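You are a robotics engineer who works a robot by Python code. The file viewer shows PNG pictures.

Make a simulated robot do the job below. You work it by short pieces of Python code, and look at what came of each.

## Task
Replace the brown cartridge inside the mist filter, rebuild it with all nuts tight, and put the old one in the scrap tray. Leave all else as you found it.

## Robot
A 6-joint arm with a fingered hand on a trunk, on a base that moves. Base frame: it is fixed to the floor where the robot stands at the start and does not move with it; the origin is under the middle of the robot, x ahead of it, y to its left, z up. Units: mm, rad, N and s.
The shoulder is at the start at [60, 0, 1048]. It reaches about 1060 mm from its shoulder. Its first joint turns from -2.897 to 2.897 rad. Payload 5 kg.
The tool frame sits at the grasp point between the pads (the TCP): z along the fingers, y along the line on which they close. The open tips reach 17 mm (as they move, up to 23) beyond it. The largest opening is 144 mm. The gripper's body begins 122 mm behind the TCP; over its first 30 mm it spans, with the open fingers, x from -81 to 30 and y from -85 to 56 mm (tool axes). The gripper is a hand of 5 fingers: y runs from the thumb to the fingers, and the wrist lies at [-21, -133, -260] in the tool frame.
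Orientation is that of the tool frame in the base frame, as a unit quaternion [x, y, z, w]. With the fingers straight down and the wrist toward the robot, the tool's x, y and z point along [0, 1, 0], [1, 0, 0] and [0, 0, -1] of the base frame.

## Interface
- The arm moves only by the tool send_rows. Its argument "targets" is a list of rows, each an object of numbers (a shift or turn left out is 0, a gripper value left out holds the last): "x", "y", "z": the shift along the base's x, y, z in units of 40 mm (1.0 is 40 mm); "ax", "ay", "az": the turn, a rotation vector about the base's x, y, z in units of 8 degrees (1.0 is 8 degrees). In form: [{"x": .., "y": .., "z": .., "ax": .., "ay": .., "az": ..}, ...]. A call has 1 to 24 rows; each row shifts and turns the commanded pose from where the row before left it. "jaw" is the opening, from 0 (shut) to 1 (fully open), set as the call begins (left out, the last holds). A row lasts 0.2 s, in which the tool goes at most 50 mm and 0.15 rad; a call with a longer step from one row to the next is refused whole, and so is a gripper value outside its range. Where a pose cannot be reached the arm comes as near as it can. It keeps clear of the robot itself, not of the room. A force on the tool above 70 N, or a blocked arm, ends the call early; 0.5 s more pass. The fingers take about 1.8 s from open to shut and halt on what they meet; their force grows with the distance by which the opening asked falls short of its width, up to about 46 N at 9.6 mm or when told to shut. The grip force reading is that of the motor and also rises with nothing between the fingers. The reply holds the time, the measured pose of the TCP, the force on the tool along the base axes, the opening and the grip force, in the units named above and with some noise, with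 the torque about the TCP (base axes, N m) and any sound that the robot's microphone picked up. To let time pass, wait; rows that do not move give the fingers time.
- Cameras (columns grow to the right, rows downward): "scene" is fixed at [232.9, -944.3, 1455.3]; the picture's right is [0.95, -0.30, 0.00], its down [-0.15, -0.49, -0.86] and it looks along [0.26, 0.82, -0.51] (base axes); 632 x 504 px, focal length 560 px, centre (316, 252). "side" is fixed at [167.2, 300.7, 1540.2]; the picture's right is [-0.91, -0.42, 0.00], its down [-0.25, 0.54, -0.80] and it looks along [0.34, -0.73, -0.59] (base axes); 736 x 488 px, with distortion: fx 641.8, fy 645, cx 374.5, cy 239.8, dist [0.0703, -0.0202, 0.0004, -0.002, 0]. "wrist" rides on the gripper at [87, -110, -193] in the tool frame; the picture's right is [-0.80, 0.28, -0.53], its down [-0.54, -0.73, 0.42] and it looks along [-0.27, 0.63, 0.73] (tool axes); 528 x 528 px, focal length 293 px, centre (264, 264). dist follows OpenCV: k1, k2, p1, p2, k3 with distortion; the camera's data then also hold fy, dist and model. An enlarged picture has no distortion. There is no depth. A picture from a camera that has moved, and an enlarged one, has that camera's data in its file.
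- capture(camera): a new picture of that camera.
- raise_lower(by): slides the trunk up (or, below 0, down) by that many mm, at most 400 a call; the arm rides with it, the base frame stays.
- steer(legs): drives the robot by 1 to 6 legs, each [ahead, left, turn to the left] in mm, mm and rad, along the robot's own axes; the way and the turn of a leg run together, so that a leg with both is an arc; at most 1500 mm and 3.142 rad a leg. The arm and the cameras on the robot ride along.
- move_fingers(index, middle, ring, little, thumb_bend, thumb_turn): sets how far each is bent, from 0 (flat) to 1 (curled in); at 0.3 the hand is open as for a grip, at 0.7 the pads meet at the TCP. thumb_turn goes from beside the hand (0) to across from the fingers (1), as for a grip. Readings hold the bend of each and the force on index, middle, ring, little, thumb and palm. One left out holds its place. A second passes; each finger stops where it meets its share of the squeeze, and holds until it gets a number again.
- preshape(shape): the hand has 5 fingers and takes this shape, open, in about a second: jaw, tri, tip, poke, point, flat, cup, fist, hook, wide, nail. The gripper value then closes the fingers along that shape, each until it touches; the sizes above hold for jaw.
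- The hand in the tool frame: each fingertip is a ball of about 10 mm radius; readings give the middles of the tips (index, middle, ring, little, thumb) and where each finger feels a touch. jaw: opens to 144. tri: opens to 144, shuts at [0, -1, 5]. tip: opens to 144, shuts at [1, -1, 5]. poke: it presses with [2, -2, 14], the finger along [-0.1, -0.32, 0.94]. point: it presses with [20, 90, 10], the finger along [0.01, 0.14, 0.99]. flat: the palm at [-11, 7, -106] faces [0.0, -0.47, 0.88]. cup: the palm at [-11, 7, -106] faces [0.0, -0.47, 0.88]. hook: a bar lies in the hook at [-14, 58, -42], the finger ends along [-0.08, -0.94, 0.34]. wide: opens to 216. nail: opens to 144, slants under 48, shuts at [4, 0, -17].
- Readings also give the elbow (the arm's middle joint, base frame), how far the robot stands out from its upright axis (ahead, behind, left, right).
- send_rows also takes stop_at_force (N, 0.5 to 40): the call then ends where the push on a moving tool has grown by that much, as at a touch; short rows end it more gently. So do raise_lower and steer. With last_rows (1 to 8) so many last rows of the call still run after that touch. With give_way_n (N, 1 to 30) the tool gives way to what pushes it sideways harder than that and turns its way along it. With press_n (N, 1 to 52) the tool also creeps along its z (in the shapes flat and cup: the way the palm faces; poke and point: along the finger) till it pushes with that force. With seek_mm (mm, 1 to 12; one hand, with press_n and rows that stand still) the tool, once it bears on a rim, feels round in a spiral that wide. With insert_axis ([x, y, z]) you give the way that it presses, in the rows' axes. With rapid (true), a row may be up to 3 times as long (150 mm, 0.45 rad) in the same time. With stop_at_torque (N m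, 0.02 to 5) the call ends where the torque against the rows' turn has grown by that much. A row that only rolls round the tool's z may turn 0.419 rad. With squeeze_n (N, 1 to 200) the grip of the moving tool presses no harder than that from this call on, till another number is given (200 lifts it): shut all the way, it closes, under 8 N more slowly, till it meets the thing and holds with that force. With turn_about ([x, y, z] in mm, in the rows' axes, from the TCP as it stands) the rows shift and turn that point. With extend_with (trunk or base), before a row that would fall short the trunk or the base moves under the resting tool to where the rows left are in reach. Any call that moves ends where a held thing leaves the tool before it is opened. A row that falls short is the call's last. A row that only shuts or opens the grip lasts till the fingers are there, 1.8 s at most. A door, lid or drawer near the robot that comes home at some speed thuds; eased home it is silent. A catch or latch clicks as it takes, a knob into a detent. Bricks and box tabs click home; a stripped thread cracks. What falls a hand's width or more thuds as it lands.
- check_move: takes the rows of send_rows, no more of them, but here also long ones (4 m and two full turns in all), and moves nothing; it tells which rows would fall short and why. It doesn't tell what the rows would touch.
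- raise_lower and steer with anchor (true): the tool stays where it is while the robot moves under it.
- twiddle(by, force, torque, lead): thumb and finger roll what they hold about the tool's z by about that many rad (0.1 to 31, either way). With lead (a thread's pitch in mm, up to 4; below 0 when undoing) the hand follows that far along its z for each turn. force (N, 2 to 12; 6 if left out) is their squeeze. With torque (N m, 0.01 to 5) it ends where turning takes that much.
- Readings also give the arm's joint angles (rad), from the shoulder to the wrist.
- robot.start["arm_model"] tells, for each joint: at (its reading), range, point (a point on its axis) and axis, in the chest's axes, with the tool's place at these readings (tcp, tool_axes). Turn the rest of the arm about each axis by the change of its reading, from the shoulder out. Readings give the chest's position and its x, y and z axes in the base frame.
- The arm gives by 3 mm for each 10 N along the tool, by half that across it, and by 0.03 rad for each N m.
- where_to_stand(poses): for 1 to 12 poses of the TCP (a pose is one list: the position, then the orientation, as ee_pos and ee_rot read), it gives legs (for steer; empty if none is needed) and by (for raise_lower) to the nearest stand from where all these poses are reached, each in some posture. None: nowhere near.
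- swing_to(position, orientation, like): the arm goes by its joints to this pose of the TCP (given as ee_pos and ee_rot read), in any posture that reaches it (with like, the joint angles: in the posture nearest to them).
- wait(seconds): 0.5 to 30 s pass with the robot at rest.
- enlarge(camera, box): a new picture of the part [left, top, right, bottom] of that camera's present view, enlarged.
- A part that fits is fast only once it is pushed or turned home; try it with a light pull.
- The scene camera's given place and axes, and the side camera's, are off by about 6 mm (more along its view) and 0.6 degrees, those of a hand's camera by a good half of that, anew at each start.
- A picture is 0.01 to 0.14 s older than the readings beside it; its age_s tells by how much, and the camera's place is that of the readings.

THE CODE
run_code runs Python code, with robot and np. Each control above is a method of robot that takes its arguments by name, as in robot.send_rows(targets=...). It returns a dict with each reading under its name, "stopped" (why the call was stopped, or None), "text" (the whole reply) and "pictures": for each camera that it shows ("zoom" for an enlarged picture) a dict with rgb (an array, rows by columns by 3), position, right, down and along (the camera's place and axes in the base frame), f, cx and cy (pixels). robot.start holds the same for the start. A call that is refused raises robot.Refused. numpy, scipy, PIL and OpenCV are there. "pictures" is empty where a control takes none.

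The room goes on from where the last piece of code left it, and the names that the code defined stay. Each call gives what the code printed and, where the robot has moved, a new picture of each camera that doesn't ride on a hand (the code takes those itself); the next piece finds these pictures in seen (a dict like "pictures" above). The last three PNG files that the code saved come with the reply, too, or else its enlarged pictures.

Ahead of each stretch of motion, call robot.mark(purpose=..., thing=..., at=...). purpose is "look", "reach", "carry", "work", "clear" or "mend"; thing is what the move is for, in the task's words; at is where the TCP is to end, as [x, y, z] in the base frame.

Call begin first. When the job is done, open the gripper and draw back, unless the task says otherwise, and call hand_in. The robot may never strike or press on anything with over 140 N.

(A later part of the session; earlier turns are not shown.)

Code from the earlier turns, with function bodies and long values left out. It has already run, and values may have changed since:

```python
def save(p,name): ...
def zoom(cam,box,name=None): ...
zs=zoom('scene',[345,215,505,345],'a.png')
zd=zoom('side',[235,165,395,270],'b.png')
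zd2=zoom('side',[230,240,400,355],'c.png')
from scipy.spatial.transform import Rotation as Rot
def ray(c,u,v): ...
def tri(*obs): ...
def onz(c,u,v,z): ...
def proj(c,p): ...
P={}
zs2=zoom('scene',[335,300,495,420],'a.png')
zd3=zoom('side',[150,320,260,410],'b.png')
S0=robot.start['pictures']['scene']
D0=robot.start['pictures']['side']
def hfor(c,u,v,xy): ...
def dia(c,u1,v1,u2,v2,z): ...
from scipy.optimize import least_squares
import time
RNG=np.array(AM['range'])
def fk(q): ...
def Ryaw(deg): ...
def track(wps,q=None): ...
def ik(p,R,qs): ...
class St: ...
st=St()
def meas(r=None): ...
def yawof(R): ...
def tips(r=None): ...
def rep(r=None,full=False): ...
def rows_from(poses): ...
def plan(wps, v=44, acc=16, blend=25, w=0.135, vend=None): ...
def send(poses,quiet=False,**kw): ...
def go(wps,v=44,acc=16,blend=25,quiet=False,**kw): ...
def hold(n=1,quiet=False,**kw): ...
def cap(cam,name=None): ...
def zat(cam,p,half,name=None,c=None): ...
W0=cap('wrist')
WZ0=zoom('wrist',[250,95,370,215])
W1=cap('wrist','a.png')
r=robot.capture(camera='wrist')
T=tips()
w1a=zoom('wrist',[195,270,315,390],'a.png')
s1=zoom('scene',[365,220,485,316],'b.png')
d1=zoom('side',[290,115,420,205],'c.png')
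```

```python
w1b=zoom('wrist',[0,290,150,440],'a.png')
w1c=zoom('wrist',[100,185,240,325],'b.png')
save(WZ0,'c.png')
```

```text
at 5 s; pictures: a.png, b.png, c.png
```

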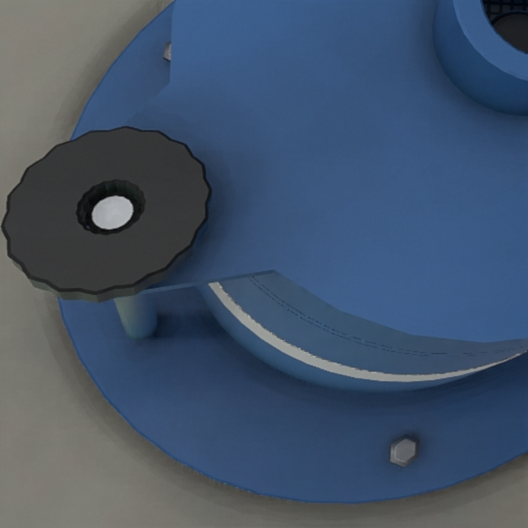

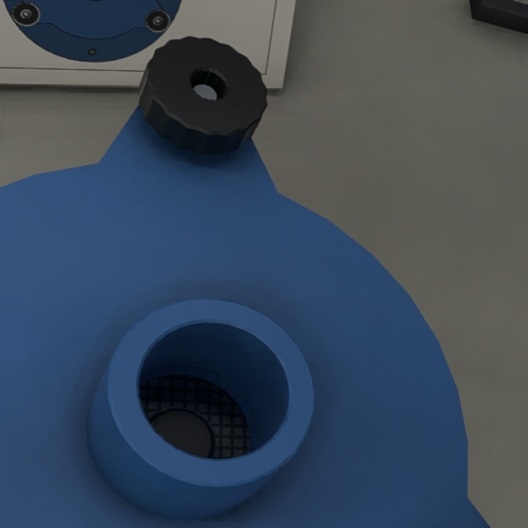

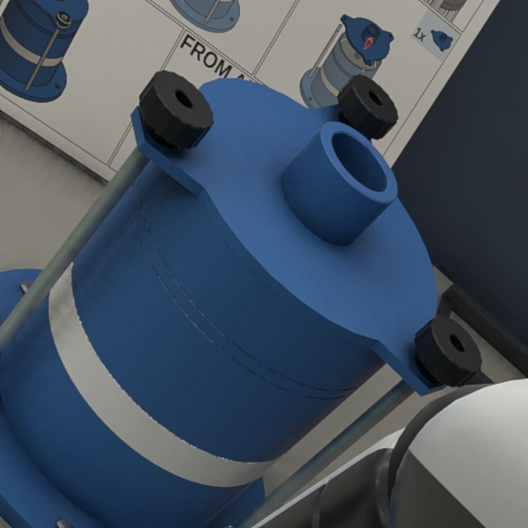

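```python
OBS=[];KNOWN={}
def ob(cam,c,name,u,v,s=1.5): OBS.append((cam,{k:v_ for k,v_ in c.items() if k!='rgb'},name,u,v,s))
for n,a,b in [('A',(117,75),(341,312)),('B',(531,124),(105,81)),('C',(289,299),(583,63)),('noz',(313,135),(342,118))]:
    ob('scene',zs,n,*a); ob('side',zd,n,*b)
ob('scene',zs2,'bolt',88,269); ob('side',zd2,'bolt',592,285); ob('wrist',w1b,'bolt',403,451,2)
ob('wrist',w1b,'A',111,207,2); ob('wrist',w1c,'B',208,84,2); ob('wrist',w1c,'noz',212,390,2); ob('wrist',w1a,'C',194,317,2)
ob('wrist',WZ0,'A',184,99,2); ob('wrist',WZ0,'B',373,98,2.5); ob('wrist',WZ0,'C',458,343,2); ob('wrist',WZ0,'noz',358,163,2)
KNOWN['i1']=(T[0],0.7);KNOWN['t1']=(T[4],0.8)
ob('wrist',w1a,'i1',325,102,3);ob('wrist',w1a,'t1',207,451,4)
ob('scene',s1,'i1',447,229,3);ob('scene',s1,'t1',130,186,3)
ob('side',d1,'i1',312,159,3);ob('side',d1,'t1',467,265,4)
ob('wrist',w1c,'brdR',284,88,2);ob('scene',S0,'brdR',573.5,359,1);ob('side',D0,'brdR',226.5,232,1)
ob('wrist',W1,'tabNR',405,416,1);ob('side',D0,'tabNR',517.5,162,1)
ob('wrist',W1,'fa',124,179.5,1);ob('scene',S0,'fa',544,307,1);ob('side',D0,'fa',190.5,239,1)
ob('wrist',W0,'cart',216,94,1);ob('side',zd3,'cart',321,137,3)
ob('wrist',W0,'brdL',183,75,1);ob('side',D0,'brdL',94,420,1)
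ob('wrist',W0,'brdTR',386,60,1);ob('side',D0,'brdTR',115,86,1)
CORR={k:np.zeros(6) for k in ('scene','side','wrist')}
def fix(cam,c,x=None):
    x=CORR[cam] if x is None else x
    M=np.array([c['right'],c['down'],c['along']],float).T
    U,_,Vt=np.linalg.svd(M); M=U@Vt
    d=dict(c); d['position']=np.array(c['position'])+M@x[:3]
    M2=M@Rot.from_rotvec(np.radians(x[3:])).as_matrix()
    d['right'],d['down'],d['along']=M2.T
    return d
PT={}
def ba(extra=None,verbose=True):
    names=sorted({o[2] for o in OBS})
    for n in names:
        if n not in PT: PT[n]=KNOWN[n][0].copy() if n in KNOWN else tri(*[(fix(o[0],o[1]),o[3],o[4]) for o in OBS if o[2]==n])[0]
    cams=['scene','side','wrist']
    x0=np.r_[np.concatenate([CORR[c] for c in cams]),np.concatenate([PT[n] for n in names])]
    def f(x,show=False):
        C={c:x[6*i:6*i+6] for i,c in enumerate(cams)}; Q={n:x[18+3*i:21+3*i] for i,n in enumerate(names)}
        res=[]
        for cam,c,n,u,v,s in OBS:
            e=(proj(fix(cam,c,C[cam]),Q[n])-[u,v])/s; res+=list(e)
            if show and np.abs(e).max()>1.5: print('resid',cam,n,e)
        for c in cams:
            k=0.58 if c=='wrist' else 1
            res+=list(C[c]/(k*np.array([4,4,7,.45,.45,.45])))
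        for n,(p,s) in KNOWN.items():
            if n in Q: res+=list((Q[n]-p)/s)
        res+=[(Q['A'][2]-Q['B'][2])/.3,(Q['A'][2]-Q['C'][2])/.3]
        res+=list(((Q['A']+Q['B']+Q['C'])/3-Q['noz'])[:2]/.5)
        if extra: res+=extra(Q)
        return np.array(res)
    s=least_squares(f,x0); f(s.x,True)
    cov=np.linalg.inv(s.jac.T@s.jac); sd=np.sqrt(np.diag(cov))
    for i,c in enumerate(cams): CORR[c]=s.x[6*i:6*i+6]; print(c,CORR[c],sd[6*i:6*i+6])
    for i,n in enumerate(names):
        PT[n]=s.x[18+3*i:21+3*i]
        if verbose: print(n,PT[n],sd[18+3*i:21+3*i])
    print('cost',2*s.cost,len(s.fun)-len(x0))
ba()
print([np.linalg.norm(PT[a]-PT[b]) for a,b in ('AB','BC','CA')])
```

```text
scene [ 1.71  1.2   1.5  -0.51  0.05  0.08] [2.47 2.55 3.32 0.21 0.2  0.17]
side [-0.42  1.94 -0.69  0.14  0.17  0.44] [2.62 2.54 4.11 0.16 0.16 0.17]
wrist [ 1.67 -0.43 -0.25 -0.01 -0.31 -0.15] [0.85 0.87 1.22 0.11 0.13 0.13]
A [ 532.76 -284.51 1047.77] [0.76 0.96 0.8 ]
B [ 663.22 -363.71 1047.78] [0.93 0.9  0.84]
C [ 529.11 -437.   1047.77] [0.65 0.73 0.78]
bolt [ 485.07 -359.53  871.94] [0.97 1.02 1.45]
brdL [716.51 -34.18 865.44] [3.22 2.14 3.3 ]
brdR [ 805.91 -445.35  866.12] [1.98 1.33 2.31]
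brdTR [ 947.15 -411.02 1126.36] [4.77 3.15 2.27]
cart [ 623.64 -138.35  938.48] [2.16 1.89 2.43]
fa [ 810.27 -356.83  904.49] [2.11 1.47 2.21]
i1 [ 561.59 -448.8  1090.81] [0.56 0.59 0.59]
noz [ 574.88 -361.4  1057.6 ] [0.73 0.81 0.83]
t1 [ 498.53 -411.15 1092.07] [0.6  0.63 0.64]
tabNR [ 392.91 -909.17  863.5 ] [1.79 9.58 6.42]
cost 18.551692947619255 49
[np.float64(152.61680420167048), np.float64(152.82557338321615), np.float64(152.53291833311118)]
at 5 s; pictures: none, as the robot has not moved
```

```python
robot.mark(purpose='reach',thing='near right lid nut of the mist filter',at=[529,-437,1050])
off=meas()[0]-st.p
tg=PT['C']+[0,0,1.7]
go([(tg+[0,0,15]-off*0.7,-31),(tg-off*0.7,-31)],v=20,acc=8,blend=10)
print(tips()[[0,4]])
def zfix(cam,p,half,name=None):
    c=fix(cam,cap(cam)); z=zat(cam,p,half,name,c); return z
w2=zfix('wrist',PT['C'],55,'a.png'); s2=zfix('scene',PT['C'],42,'b.png'); d2=zfix('side',PT['C'],41,'c.png')
for cam,z in (('wrist',w2),('scene',s2),('side',d2)): print(proj(fix(cam,z),PT['C']))
```

```text
t=6.1 pos [ 528.  -435.5 1050. ] cmd [ 528.2  -436.3  1048.56] yaw -31.0 tilt [ 0.06 -0.1 ] F [-0.4, 0.1, 0.1] T [-0.01, -0.01, 0.01] w 50.5 ff [0.0, 0.0, 0.1, 0.0, 0.0, 0.1]  
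[[ 558.6  -453.91 1044.56]
 [ 495.71 -415.85 1045.73]]
[262.32 263.82]
[316.37 252.27]
[367.16 243.85]
at 6 s; pictures: scene, side, a.png, b.png, c.png
```

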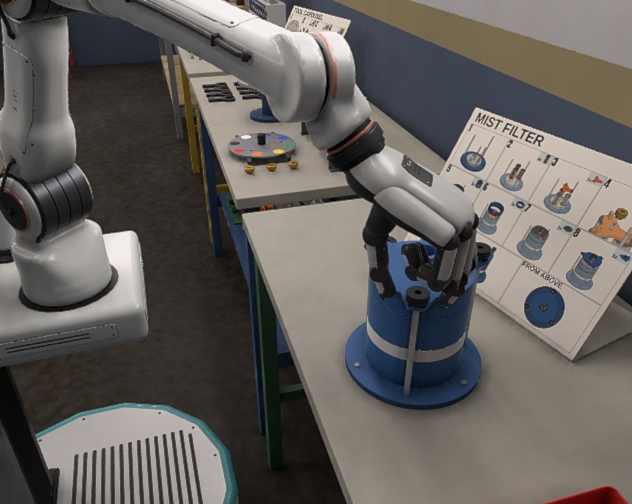

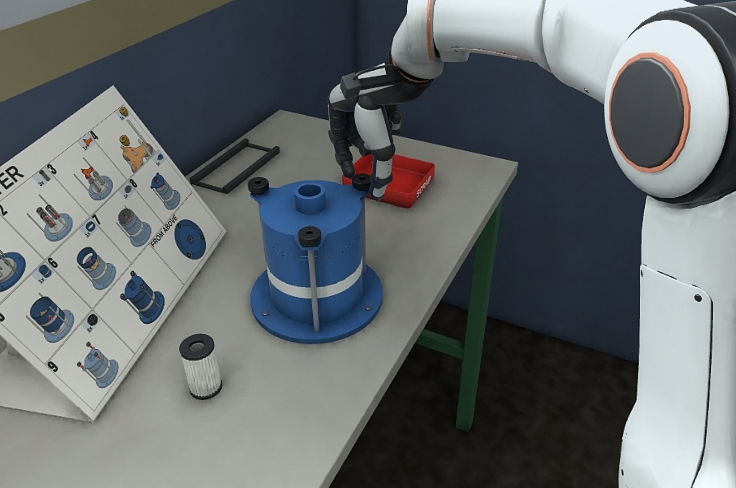

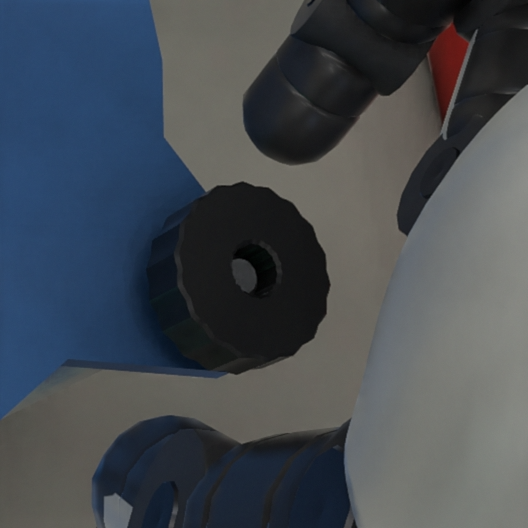

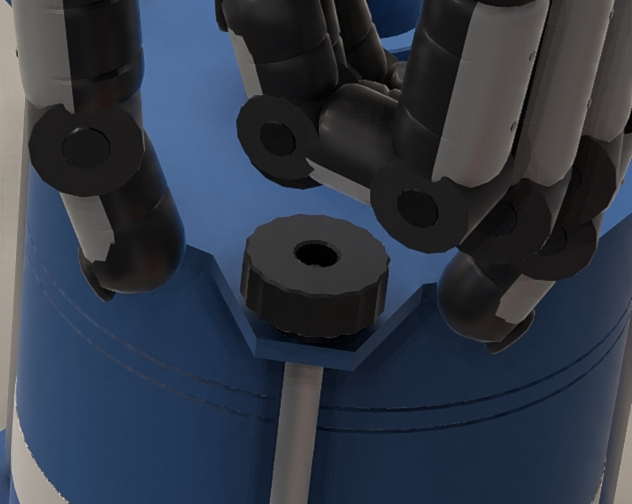

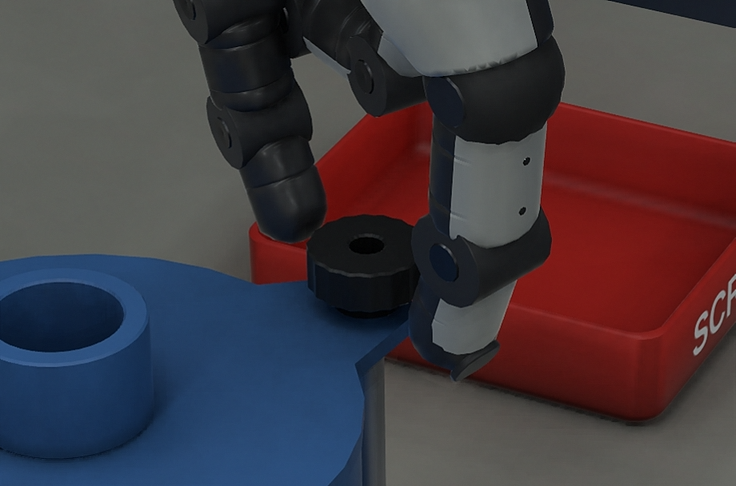

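```python
robot.mark(purpose='work',thing='near right lid nut of the mist filter',at=[529,-437,1052])
r=robot.twiddle(by=-6.28,force=8,torque=1.0,lead=-1.5); st.r=r; print(r['text'])
w3=zfix('wrist',PT['C'],55,'a.png'); s3=zfix('scene',PT['C'],42,'b.png')
```

```text
clock: 56.9
ee_pos: [528.9, -436.5, 1052.5]
ee_rot: [0.869, 0.494, -0.009, 0.004]
wrist_force: [-0.2, -1.3, -0.1]
mean force: [0.04, -0.04, -0.41]
torque: [-0.03, -0.01, -0.04]
width: 31.1
finger_force: 0.1
shape: tip
bend: [0.59, 0.94, 0.95, 0.96, 0.61, 1.0]
finger forces: [0.1, 0.0, 0.1, 0.0, 0.0, 0.0]
fingertips: [[-0.2, 28.2, 6.4], [-12.7, -5.8, -68.1], [-35.7, -9.5, -78.2], [-51.9, -11.1, -88.1], [-1.0, -28.7, 4.6]]
joint angles: [0.834, 0.204, 0.0, 1.641, 0.047, 0.798, -0.658]
elbow: [134.5, -81.9, 1385.6]
trunk travel left (down, up): [-457.0, 133.0]
robot x, y, heading: [0.0, 1.3, 0.001]
stands out: [592.0, 319.0, 319.0, 528.0]
chest position: [1.5, -0.4, 1047.9]
chest axes: [[1.0, 0.0, -0.0006], [0.0, 1.0, 0.0007], [0.0006, -0.0007, 1.0]]
fingers rolled: -6.283
strokes: 4
at 57 s; pictures: scene, side, a.png, b.png
```

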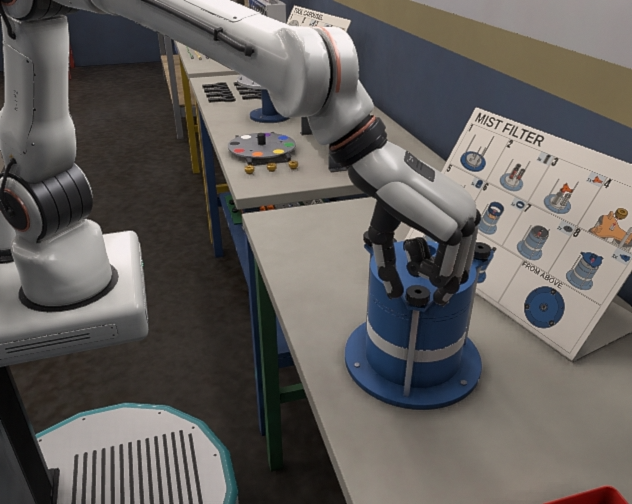

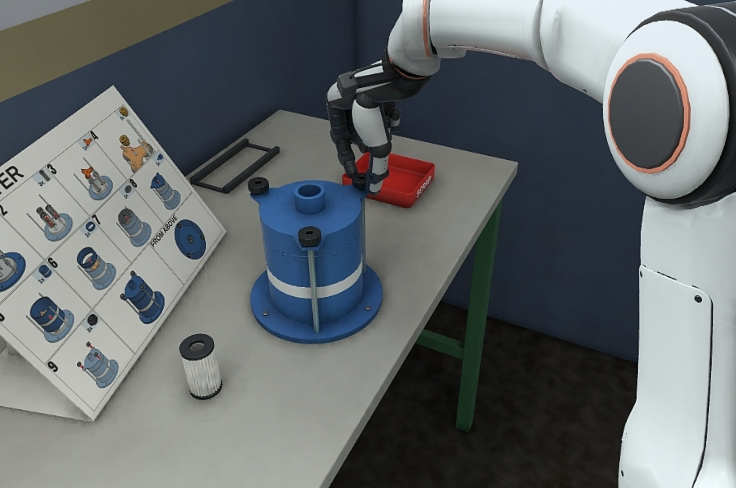

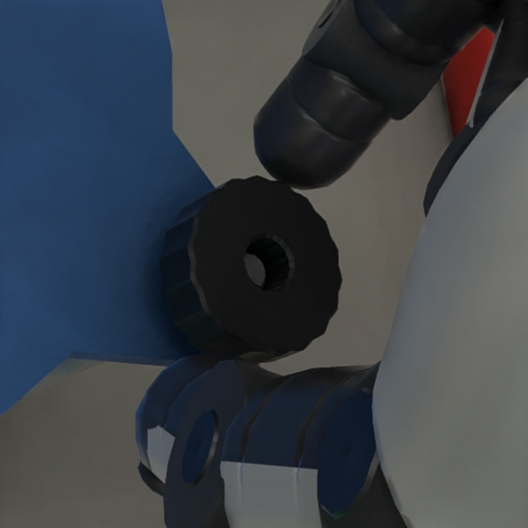

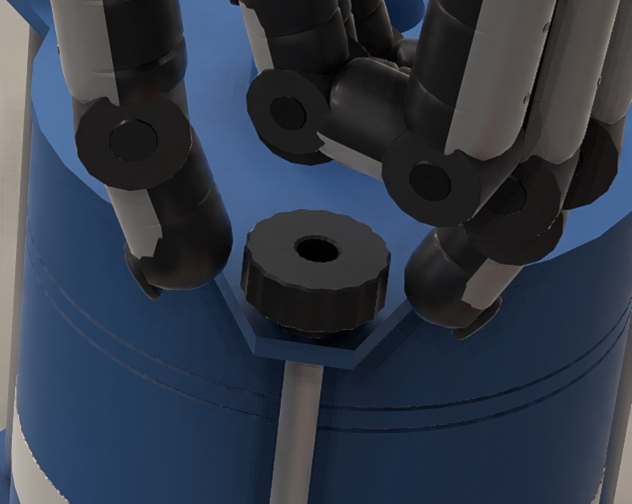

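```python
t0=time.time()
r=robot.twiddle(by=-31,force=6,lead=-1.25); st.r=r; print(r['text']); print(time.time()-t0)
w3=zfix('wrist',PT['C'],55,'a.png'); s3=zfix('scene',PT['C'],42,'b.png')
```

```text
clock: 125.8
ee_pos: [528.4, -438.1, 1056.1]
ee_rot: [0.43, 0.903, -0.012, 0.003]
wrist_force: [-0.6, 0.1, -0.1]
mean force: [-0.04, 0.02, 0.03]
torque: [-0.01, 0.03, 0.02]
width: 32.0
finger_force: 0.1
shape: tip
bend: [0.59, 0.93, 0.95, 0.96, 0.61, 1.0]
finger forces: [0.1, 0.1, 0.1, 0.0, 0.0, 0.1]
fingertips: [[-0.2, 28.2, 6.4], [-12.0, -4.8, -67.3], [-35.7, -9.5, -78.2], [-51.1, -11.8, -88.3], [0.8, -27.8, 5.0]]
joint angles: [0.951, 0.63, 0.0, 1.011, 0.033, 1.864, -2.264]
elbow: [199.9, -195.8, 1311.6]
trunk travel left (down, up): [-457.0, 133.0]
robot x, y, heading: [0.0, 1.3, 0.001]
stands out: [610.0, 319.0, 319.0, 592.0]
chest position: [1.7, -0.9, 1047.9]
chest axes: [[1.0, 0.0, -0.0008], [0.0, 1.0, 0.0011], [0.0008, -0.0011, 1.0]]
fingers rolled: -10.647
strokes: 5
76.55536580085754
at 126 s; pictures: scene, side, a.png, b.png
```

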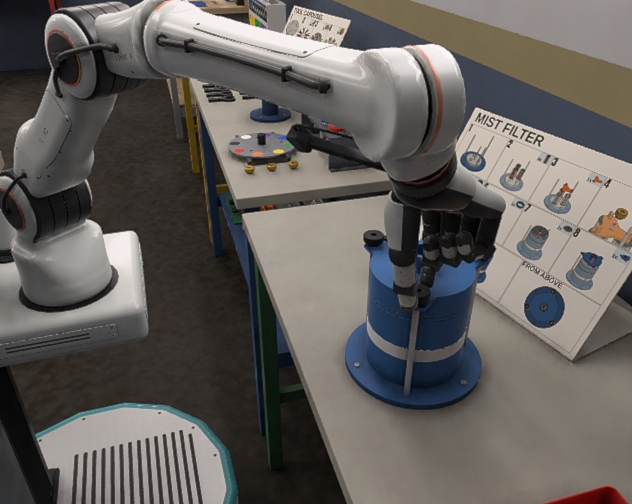

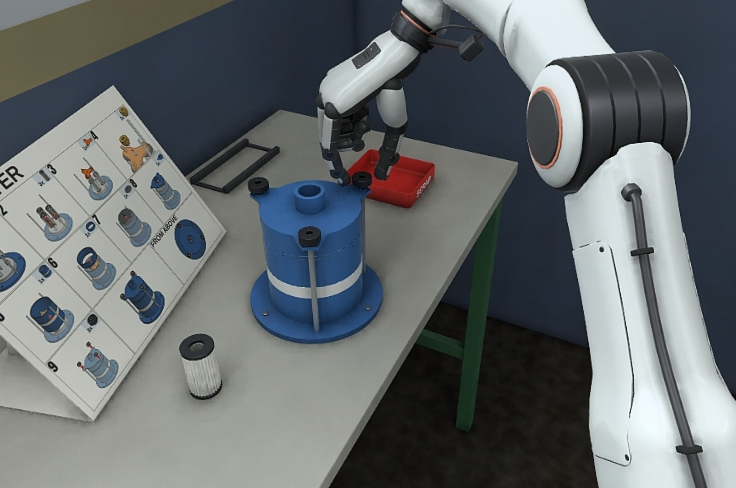

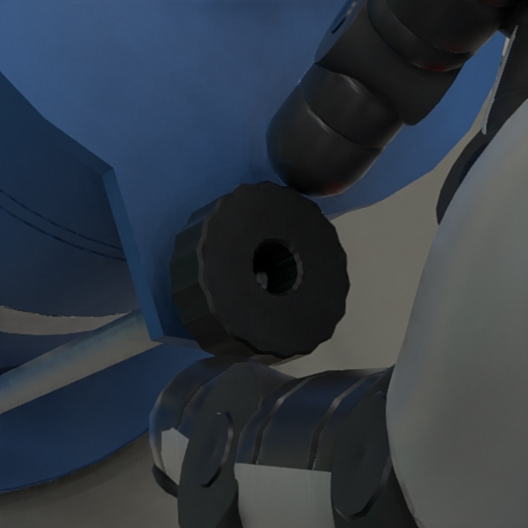

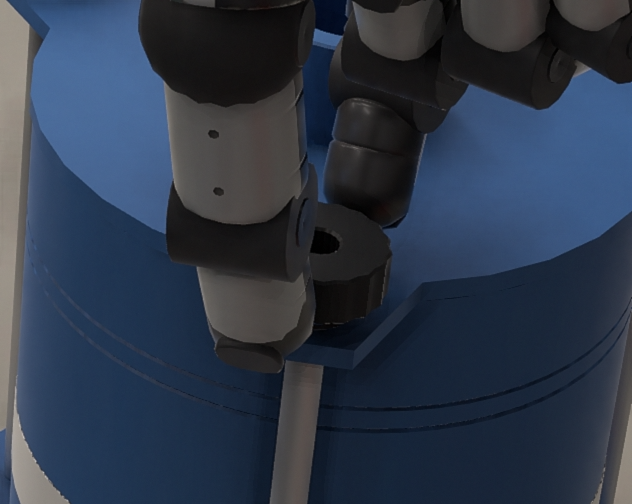

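```python
CAMP=np.array([87,-110,-193.])
def camrel():
    # wrist camera in tool frame, from a reading and a picture taken together
    pass
for i in range(5):
    c=cap('wrist'); print(c['position'],np.round(c['along'],4).tolist(),c['age_s'])
print(robot.capture(camera='wrist')['text'])
for nm,c,rr in (('W0',W0,robot.start),('w3',w3,st.r)):
    p,R=meas(rr); print(nm,R.T@(c['position']-p),(R.T@np.array([c['right'],c['down'],c['along']]).T).T.round(4).tolist())
```

```text
[ 388.2 -435.6 1251. ] [0.6515, 0.1672, -0.7399] 0.045
[ 388.2 -435.6 1251. ] [0.6515, 0.1672, -0.7399] 0.045
[ 388.2 -435.6 1251. ] [0.6515, 0.1672, -0.7399] 0.045
[ 388.2 -435.6 1251. ] [0.6515, 0.1672, -0.7399] 0.045
[ 388.2 -435.6 1251. ] [0.6515, 0.1672, -0.7399] 0.045
taken
W0 [  86.4 -111.2 -191.8] [[-0.7963, 0.2848, -0.5336], [-0.5432, -0.7248, 0.4238], [-0.266, 0.6273, 0.7319]]
w3 [  87.25 -110.98 -194.21] [[-0.7962, 0.2833, -0.5345], [-0.5417, -0.7272, 0.4216], [-0.2693, 0.6252, 0.7324]]
at 126 s; pictures: none, as the robot has not moved
```

```python
MREL=np.array([[-0.7963,0.284,-0.534],[-0.5425,-0.726,0.4227],[-0.2677,0.626,0.732]]).T
U,_,Vt=np.linalg.svd(MREL); MREL=U@Vt
def campose(c=None):
    c=c or cap('wrist'); M=np.array([c['right'],c['down'],c['along']]).T; R=M@MREL.T
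    U,_,Vt=np.linalg.svd(R); R=U@Vt
    return c['position']-R@CAMP,R
def sync():
    p1,R1=meas(); p2,R2=campose(); st.p=(p1+p2)/2; st.R=Rot.from_rotvec(Rot.from_matrix(R2@R1.T).as_rotvec()/2).as_matrix()@R1
    print('sync',p1,p2,'yaw %.1f'%yawof(st.R),'tilt',np.degrees(st.R[:2,2]).round(2))
def short(r):
    keep=('clock','ee_pos','wrist_force','mean force','torque','width','finger forces')
    skip=('ee_rot','finger_force','shape','bend','fingertips','joint angles','elbow','trunk','robot x','stands','chest')
    print('; '.join(l for l in r['text'].split('\n') if not l.startswith(skip)),'| yaw %.1f'%yawof(meas(r)[1]),'tilt',np.degrees(meas(r)[1][:2,2]).round(2),'| stopped',r['stopped'])
sync()
go([((PT['C'][0],PT['C'][1],1052.2),yawof(st.R))],v=10,acc=6)
print(campose()[0])
r=robot.twiddle(by=-31,force=6,lead=-1.2); st.r=r; short(r); sync()
w3=zfix('wrist',PT['C'],55,'a.png'); s3=zfix('scene',PT['C'],42,'b.png'); d3=zfix('side',PT['C'],41,'c.png')
```

```text
sync [ 528.4 -438.1 1056.1] [ 527.48 -438.93 1057.33] yaw 39.0 tilt [-0.28 -1.42]
t=126.6 pos [ 529.4 -436.5 1052.2] cmd [ 529.11 -437.   1052.2 ] yaw 39.1 tilt [-0.1   0.05] F [0.1, -0.6, 0.3] T [-0.02, -0.02, -0.01] w 32.3 ff [0.0, 0.0, 0.0, 0.0, 0.0, 0.1]  
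[ 530.85 -435.48 1052.12]
clock: 147.9; ee_pos: [531.3, -439.2, 1058.9]; wrist_force: [-0.8, 0.1, -0.2]; torque: [-0.01, 0.02, 0.01]; width: 23.5; finger forces: [5.2, 0.0, 0.1, 0.0, 5.4, 0.0]; touch: [[0.5, 13.6, 6.0], -, -, -, [-1.1, -15.4, 3.8]]; fingers rolled: -3.142; strokes: 2; stopped: it has come off its thread and is still held | yaw 39.1 tilt [0.15 0.05] | stopped it has come off its thread and is still held
sync [ 531.3 -439.2 1058.9] [ 531.79 -437.69 1059.33] yaw 39.1 tilt [0.2  0.03]
at 148 s; pictures: scene, side, a.png, b.png, c.png
```

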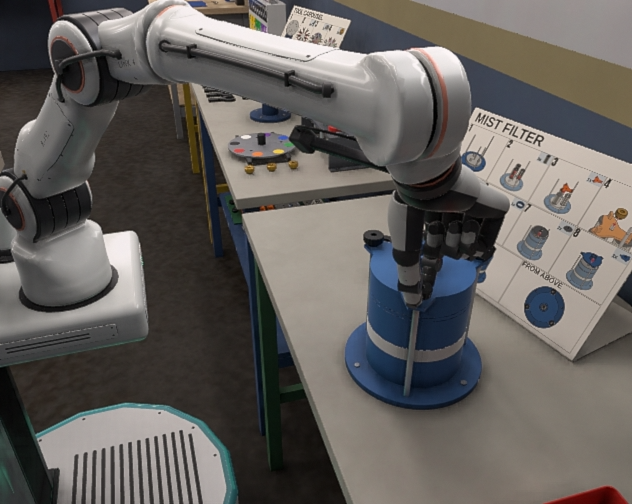

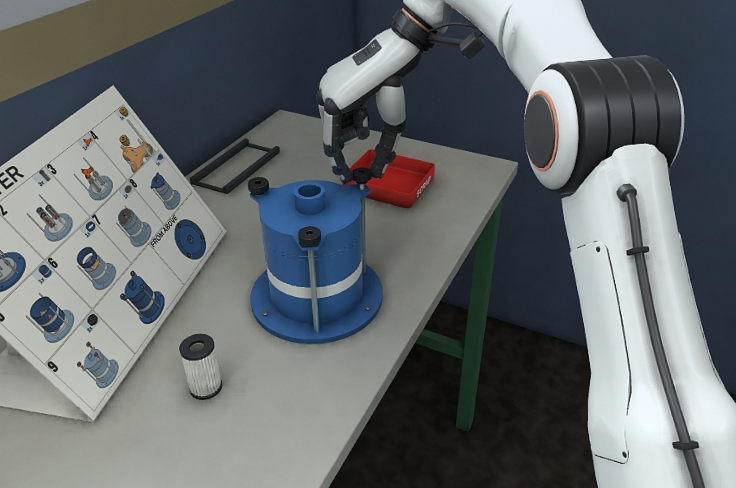

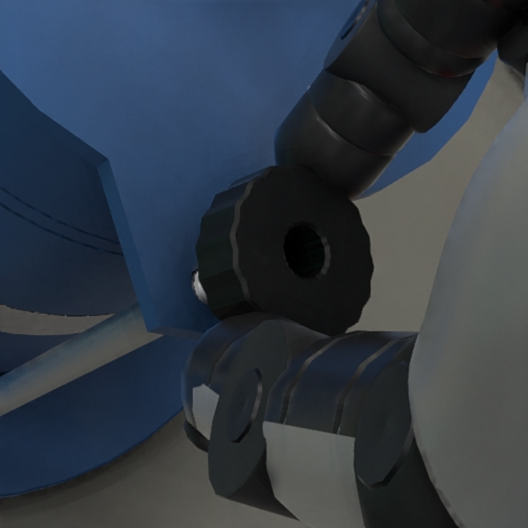

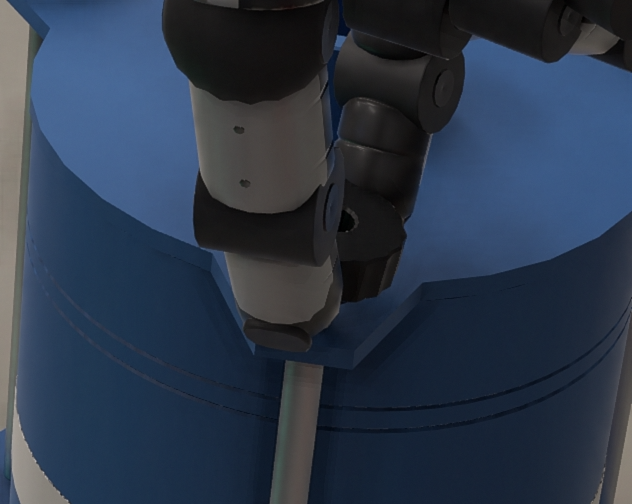

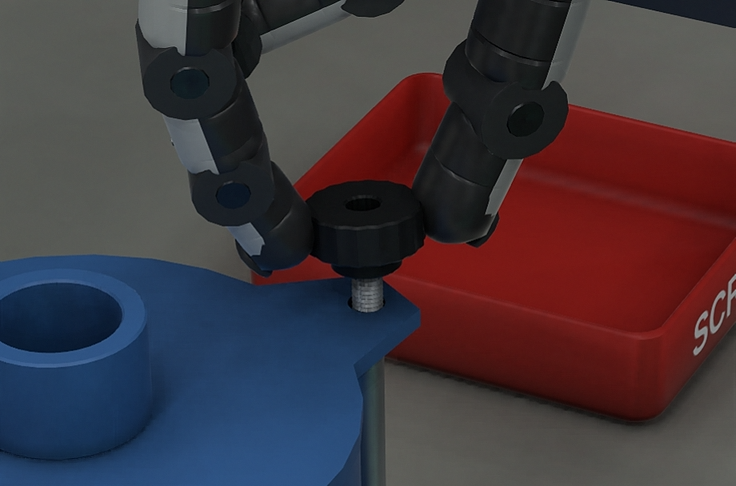

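```python
print(tri((fix('wrist',w3),307,249),(fix('side',d3),363,203)))
SPOT={'C':np.array([445,-185.]),'B':np.array([445,-75.]),'A':np.array([445,-130.])}
s=SPOT['C']
robot.mark(purpose='carry',thing='first lid nut',at=[445,-185,876])
p=st.p.copy()
go([(p+[0,0,28],None),((455,-350,1090),35),((s[0],s[1],1040),30),((s[0],s[1],884),30)],blend=[14,60,60])
r=go([((s[0],s[1],870),30)],v=2.5,acc=2.5,stop_at_force=2.5); short(r)
w3=zfix('wrist',st.p,55,'a.png'); s3=zfix('scene',st.p,42,'b.png'); d3=zfix('side',st.p,41,'c.png')
```

```text
(array([ 530.65, -438.05, 1058.68]), [0.09535764111543735, 0.09535764111556012])
t=151.5 pos [ 446.1 -186.1  887.7] cmd [ 445. -185.  884.] yaw 30.3 tilt [ 0.04 -0.16] F [-0.5, 0.0, 0.4] T [0.03, 0.02, -0.01] w 21.1 ff [40.3, 0.0, 0.1, 0.0, 40.4, 0.0]  
t=153.1 pos [ 445.8 -185.   877.5] cmd [ 445.8 -185.   877.5] yaw 30.3 tilt [ 0.2  -0.11] F [0.7, -0.4, 1.2] T [0.0, -0.02, -0.01] w 21.7 ff [41.4, 0.0, 0.1, 0.0, 40.9, 0.1] STOP: stopped in row 6: the force on the tool changed by as much as was asked; the commanded pose now lies on the row's line, as far along as the tool got
clock: 153.1; ee_pos: [445.8, -185.0, 877.5]; wrist_force: [0.7, -0.4, 1.2]; torque: [0.0, -0.02, -0.01]; width: 21.7; finger forces: [41.4, 0.0, 0.1, 0.0, 40.9, 0.1]; touch: [[1.4, 16.1, 4.9], -, -, -, [-1.2, -13.2, 3.3]]; joints allow a turn about the tool's z of: [0.698, -1.047]; stopped in row 6: the force on the tool changed by as much as was asked; the commanded pose now lies on the row's line, as far along as the tool got | yaw 30.3 tilt [ 0.2  -0.11] | stopped stopped in row 6: the force on the tool changed by as much as was asked; the commanded pose now lies on the row's line, as far along as the tool got
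at 153 s; pictures: scene, side, a.png, b.png, c.png
```

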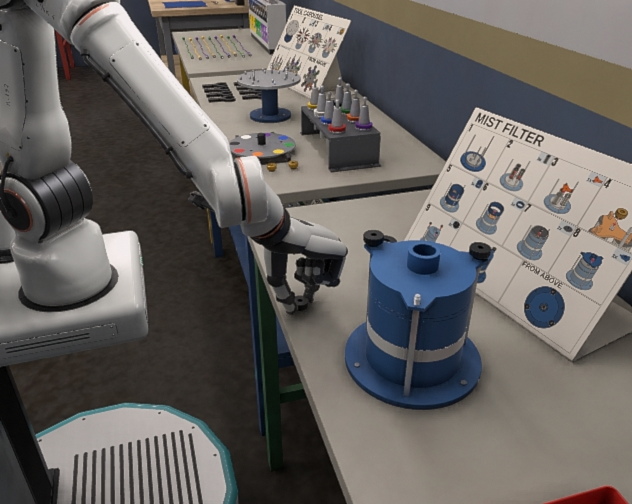

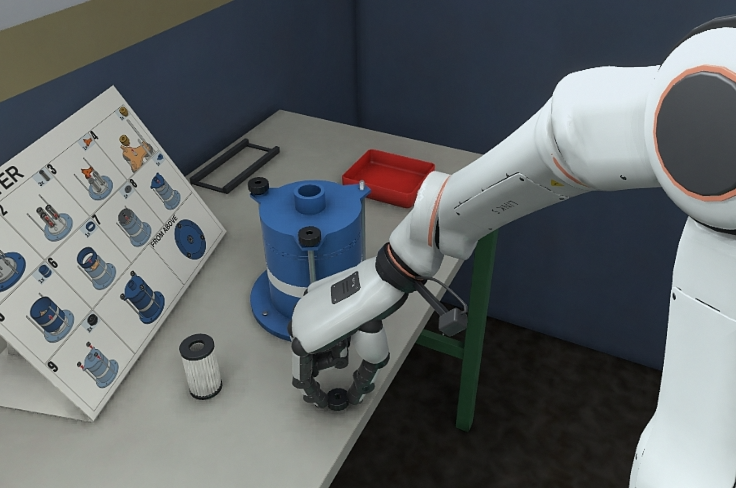

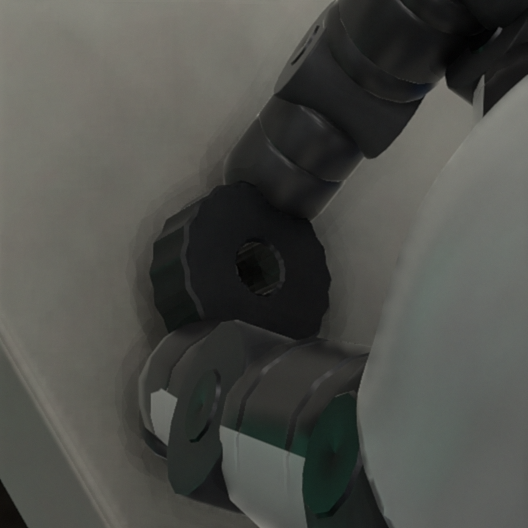

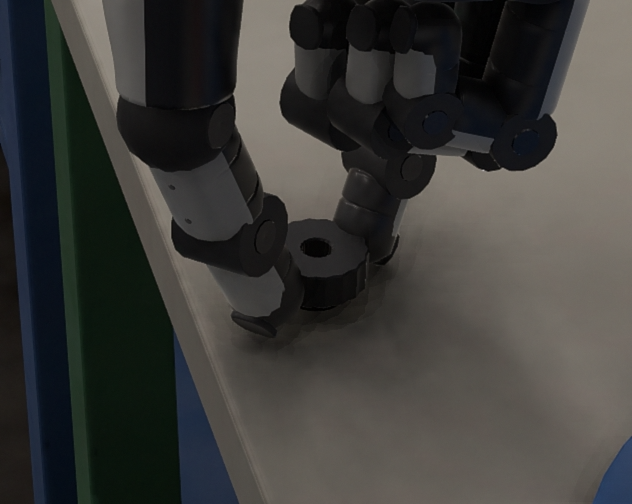

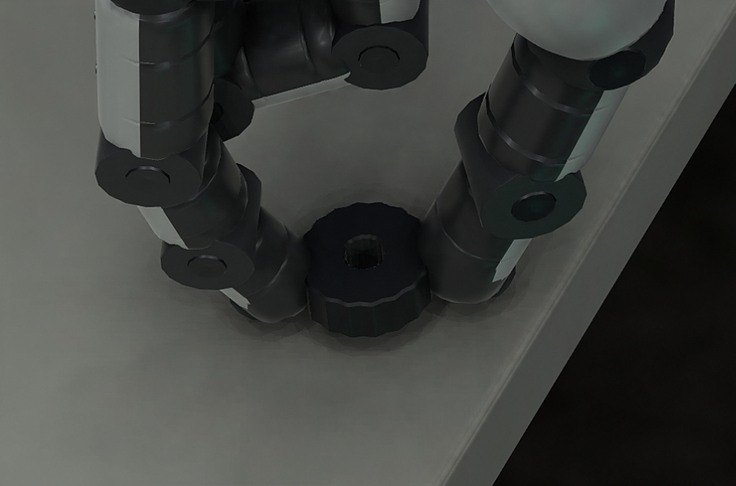

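```python
PLACED={'C':(st.p.copy(),30)}
robot.mark(purpose='clear',thing='first lid nut',at=[445,-185,900])
hold(1,jaw=0.33)
tg=PT['A']+[0,0,2.6]
robot.mark(purpose='reach',thing='left lid nut of the mist filter',at=[533,-284,1050])
p=st.p.copy()
go([((p[0],p[1],1085),25),((tg[0],tg[1],1085),10),((tg[0],tg[1],1066),10)],blend=[45,15])
go([(tg,10)],v=8,acc=5)
print(campose()[0])
w3=zfix('wrist',PT['A'],55,'a.png'); s3=zfix('scene',[445,-185,876],42,'b.png'); d3=zfix('side',[445,-185,876],41,'c.png')
print(proj(fix('wrist',w3),PT['A']))
```

```text
t=154.6 pos [ 445.7 -185.   877.4] cmd [ 445.8 -185.   877.5] yaw 30.3 tilt [ 0.04 -0.16] F [-0.1, 1.2, -0.5] T [0.0, 0.02, 0.03] w 49.6 ff [0.1, 0.0, 0.0, 0.0, 0.0, 0.1]  
t=157.3 pos [ 530.6 -286.7 1067.2] cmd [ 532.76 -284.51 1066.  ] yaw 10.1 tilt [ 0.18 -0.15] F [-0.3, -0.8, -0.3] T [-0.03, -0.02, -0.02] w 48.0 ff [0.0, 0.1, 0.0, 0.1, 0.1, 0.0]  
t=159.1 pos [ 531.9 -284.7 1050.3] cmd [ 532.76 -284.51 1050.37] yaw 10.2 tilt [ 0.2  -0.47] F [0.2, 0.4, -0.2] T [0.0, 0.0, -0.01] w 48.0 ff [0.0, 0.0, 0.1, 0.1, 0.0, 0.1]  
[ 530.73 -285.28 1050.27]
[263.48 264.52]
at 159 s; pictures: scene, side, a.png, b.png, c.png
```

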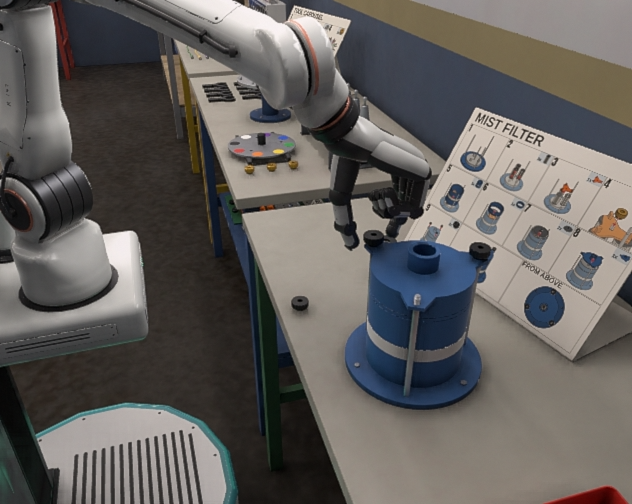

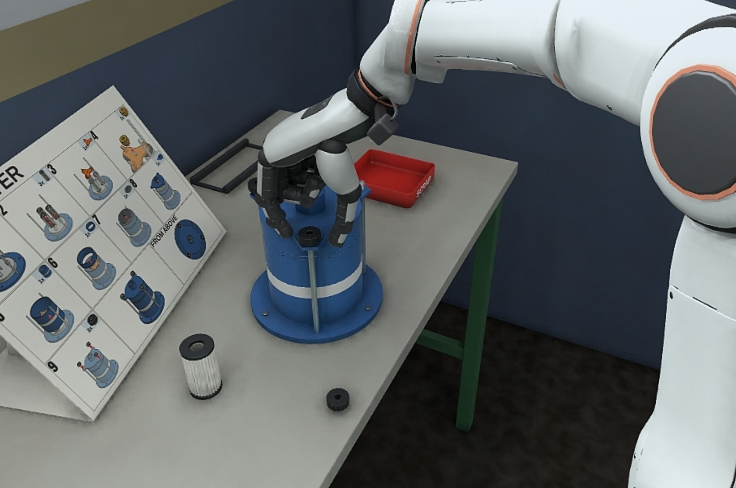

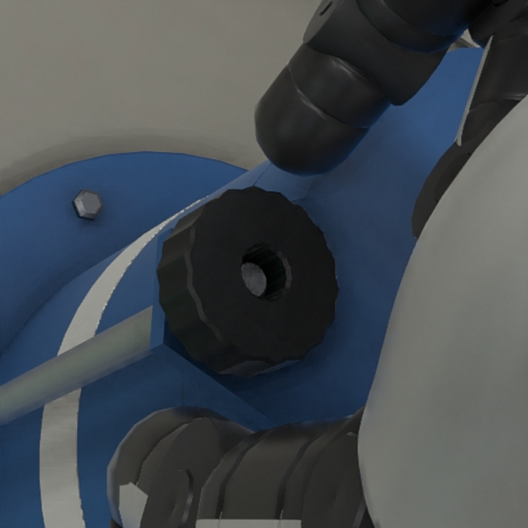

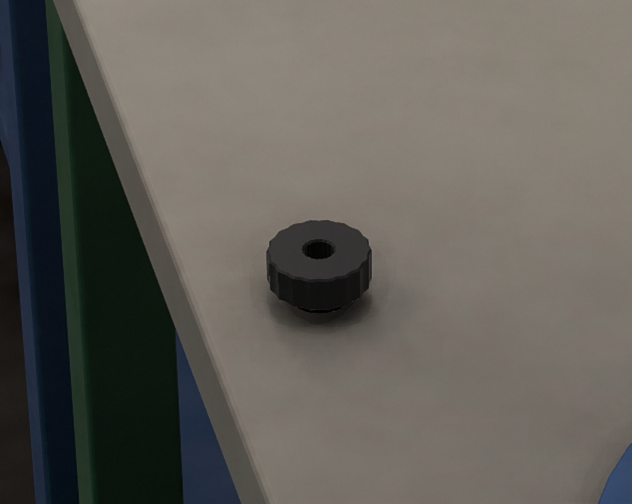

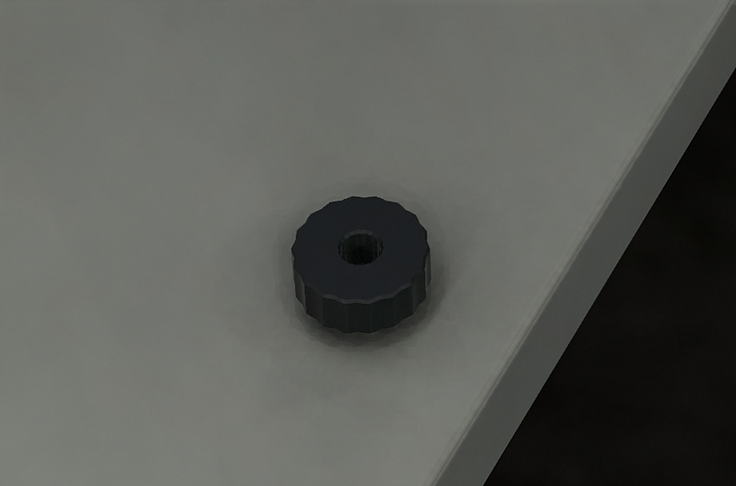

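```python
ob('wrist',w3,'A',267,271,4); ob('scene',s3,'nC',319,249); ob('side',d3,'nC',361,247)
print('nut C on table',tri((fix('scene',s3),319,249),(fix('side',d3),361,247)))
robot.mark(purpose='work',thing='left lid nut of the mist filter',at=[533,-284,1054])
r=hold(1,jaw=0,squeeze_n=200); short(r)
y=10
for d in (1,1,1,1.5,1.5,2,3,5):
    y+=d; r=send([(st.p.copy(),Ryaw(y))],quiet=True); print(y,'%.2f'%yawof(meas()[1]),r['torque'],r['wrist_force'],r['fingertips'][0],r['fingertips'][4])
```

```text
nut C on table (array([ 446.05, -183.92,  876.67]), [0.15499816017929471, 0.1549981601792122])
t=160.8 pos [ 528.9 -284.6 1049.1] cmd [ 532.76 -284.51 1050.37] yaw 10.1 tilt [ 0.34 -0.13] F [-0.6, 1.8, -0.4] T [0.03, -0.09, -0.01] w 22.3 ff [39.5, 0.1, 0.1, 0.1, 40.4, 0.0]  
clock: 160.8; ee_pos: [528.9, -284.6, 1049.1]; wrist_force: [-0.6, 1.8, -0.4]; mean force: [0.31, 0.34, 0.15]; torque: [0.03, -0.09, -0.01]; width: 22.3; finger forces: [39.5, 0.1, 0.1, 0.1, 40.4, 0.0]; touch: [[1.8, 16.0, 6.4], -, -, -, [-1.6, -12.4, 3.4]]; joints allow a turn about the tool's z of: [3.142, -1.222] | yaw 10.1 tilt [ 0.34 -0.13] | stopped None
11 10.87 [0.06, -0.09, 0.05] [-0.1, 0.4, -0.5] [1.8, 23.1, 6.3] [-0.8, -20.2, 2.4]
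12 12.09 [0.05, -0.01, 0.01] [-1.1, 0.6, -0.2] [-0.2, 22.6, 4.2] [0.0, -20.1, 3.6]
13 12.91 [0.02, -0.04, 0.07] [-2.4, 1.1, -0.1] [-0.2, 22.6, 4.2] [0.0, -20.1, 3.6]
14.5 14.38 [0.01, -0.05, 0.0] [-0.8, 0.3, 0.1] [-0.2, 22.6, 4.2] [0.9, -20.7, 3.3]
16.0 16.01 [0.01, -0.01, 0.0] [-0.3, -1.3, 1.2] [-0.2, 22.6, 4.2] [0.9, -20.7, 3.3]
18.0 17.66 [0.01, -0.09, -0.02] [-1.2, -2.0, 0.4] [-0.2, 22.6, 4.2] [0.9, -20.7, 3.3]
21.0 20.62 [0.01, 0.01, 0.02] [-3.4, -1.3, -0.3] [-0.2, 22.6, 4.2] [0.9, -20.7, 3.3]
26.0 25.99 [0.06, -0.06, -0.02] [-2.2, -1.2, -0.1] [-0.2, 22.6, 4.2] [0.9, -20.7, 3.3]
at 165 s; pictures: scene, side
```

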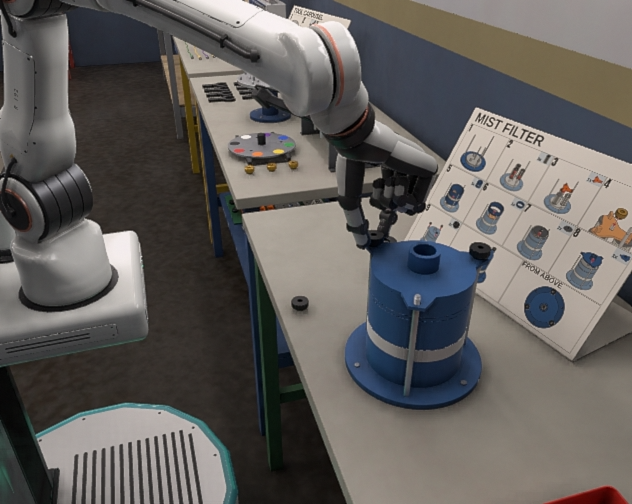

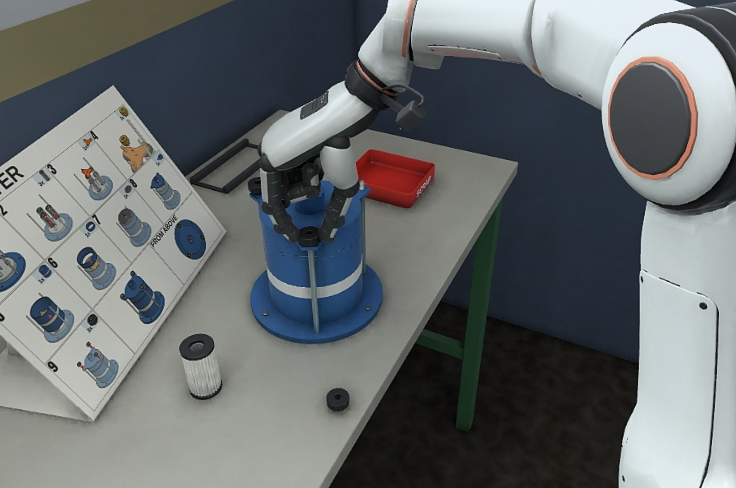

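```python
r=robot.twiddle(by=-31,force=6,lead=-0.7); st.r=r; short(r); sync()
w3=zfix('wrist',PT['A'],55,'a.png'); s3=zfix('scene',PT['A'],42,'b.png'); d3=zfix('side',PT['A'],41,'c.png')
print(proj(fix('scene',s3),PT['A']),proj(fix('side',d3),PT['A']))
```

```text
clock: 242.7; ee_pos: [533.4, -283.3, 1057.0]; wrist_force: [-0.4, 0.4, 0.3]; mean force: [0.07, 0.0, 5.18]; torque: [0.02, 0.03, -0.04]; width: 35.1; finger forces: [0.0, 0.1, 0.1, 0.0, 0.0, 0.1]; fingers rolled: -13.265; strokes: 5 | yaw 66.1 tilt [ 2.04 -0.32] | stopped None
sync [ 533.4 -283.3 1057. ] [ 531.97 -283.64 1056.46] yaw 66.1 tilt [ 2.06 -0.32]
[316.97 254.77] [365.85 245.36]
at 243 s; pictures: scene, side, a.png, b.png, c.png
```

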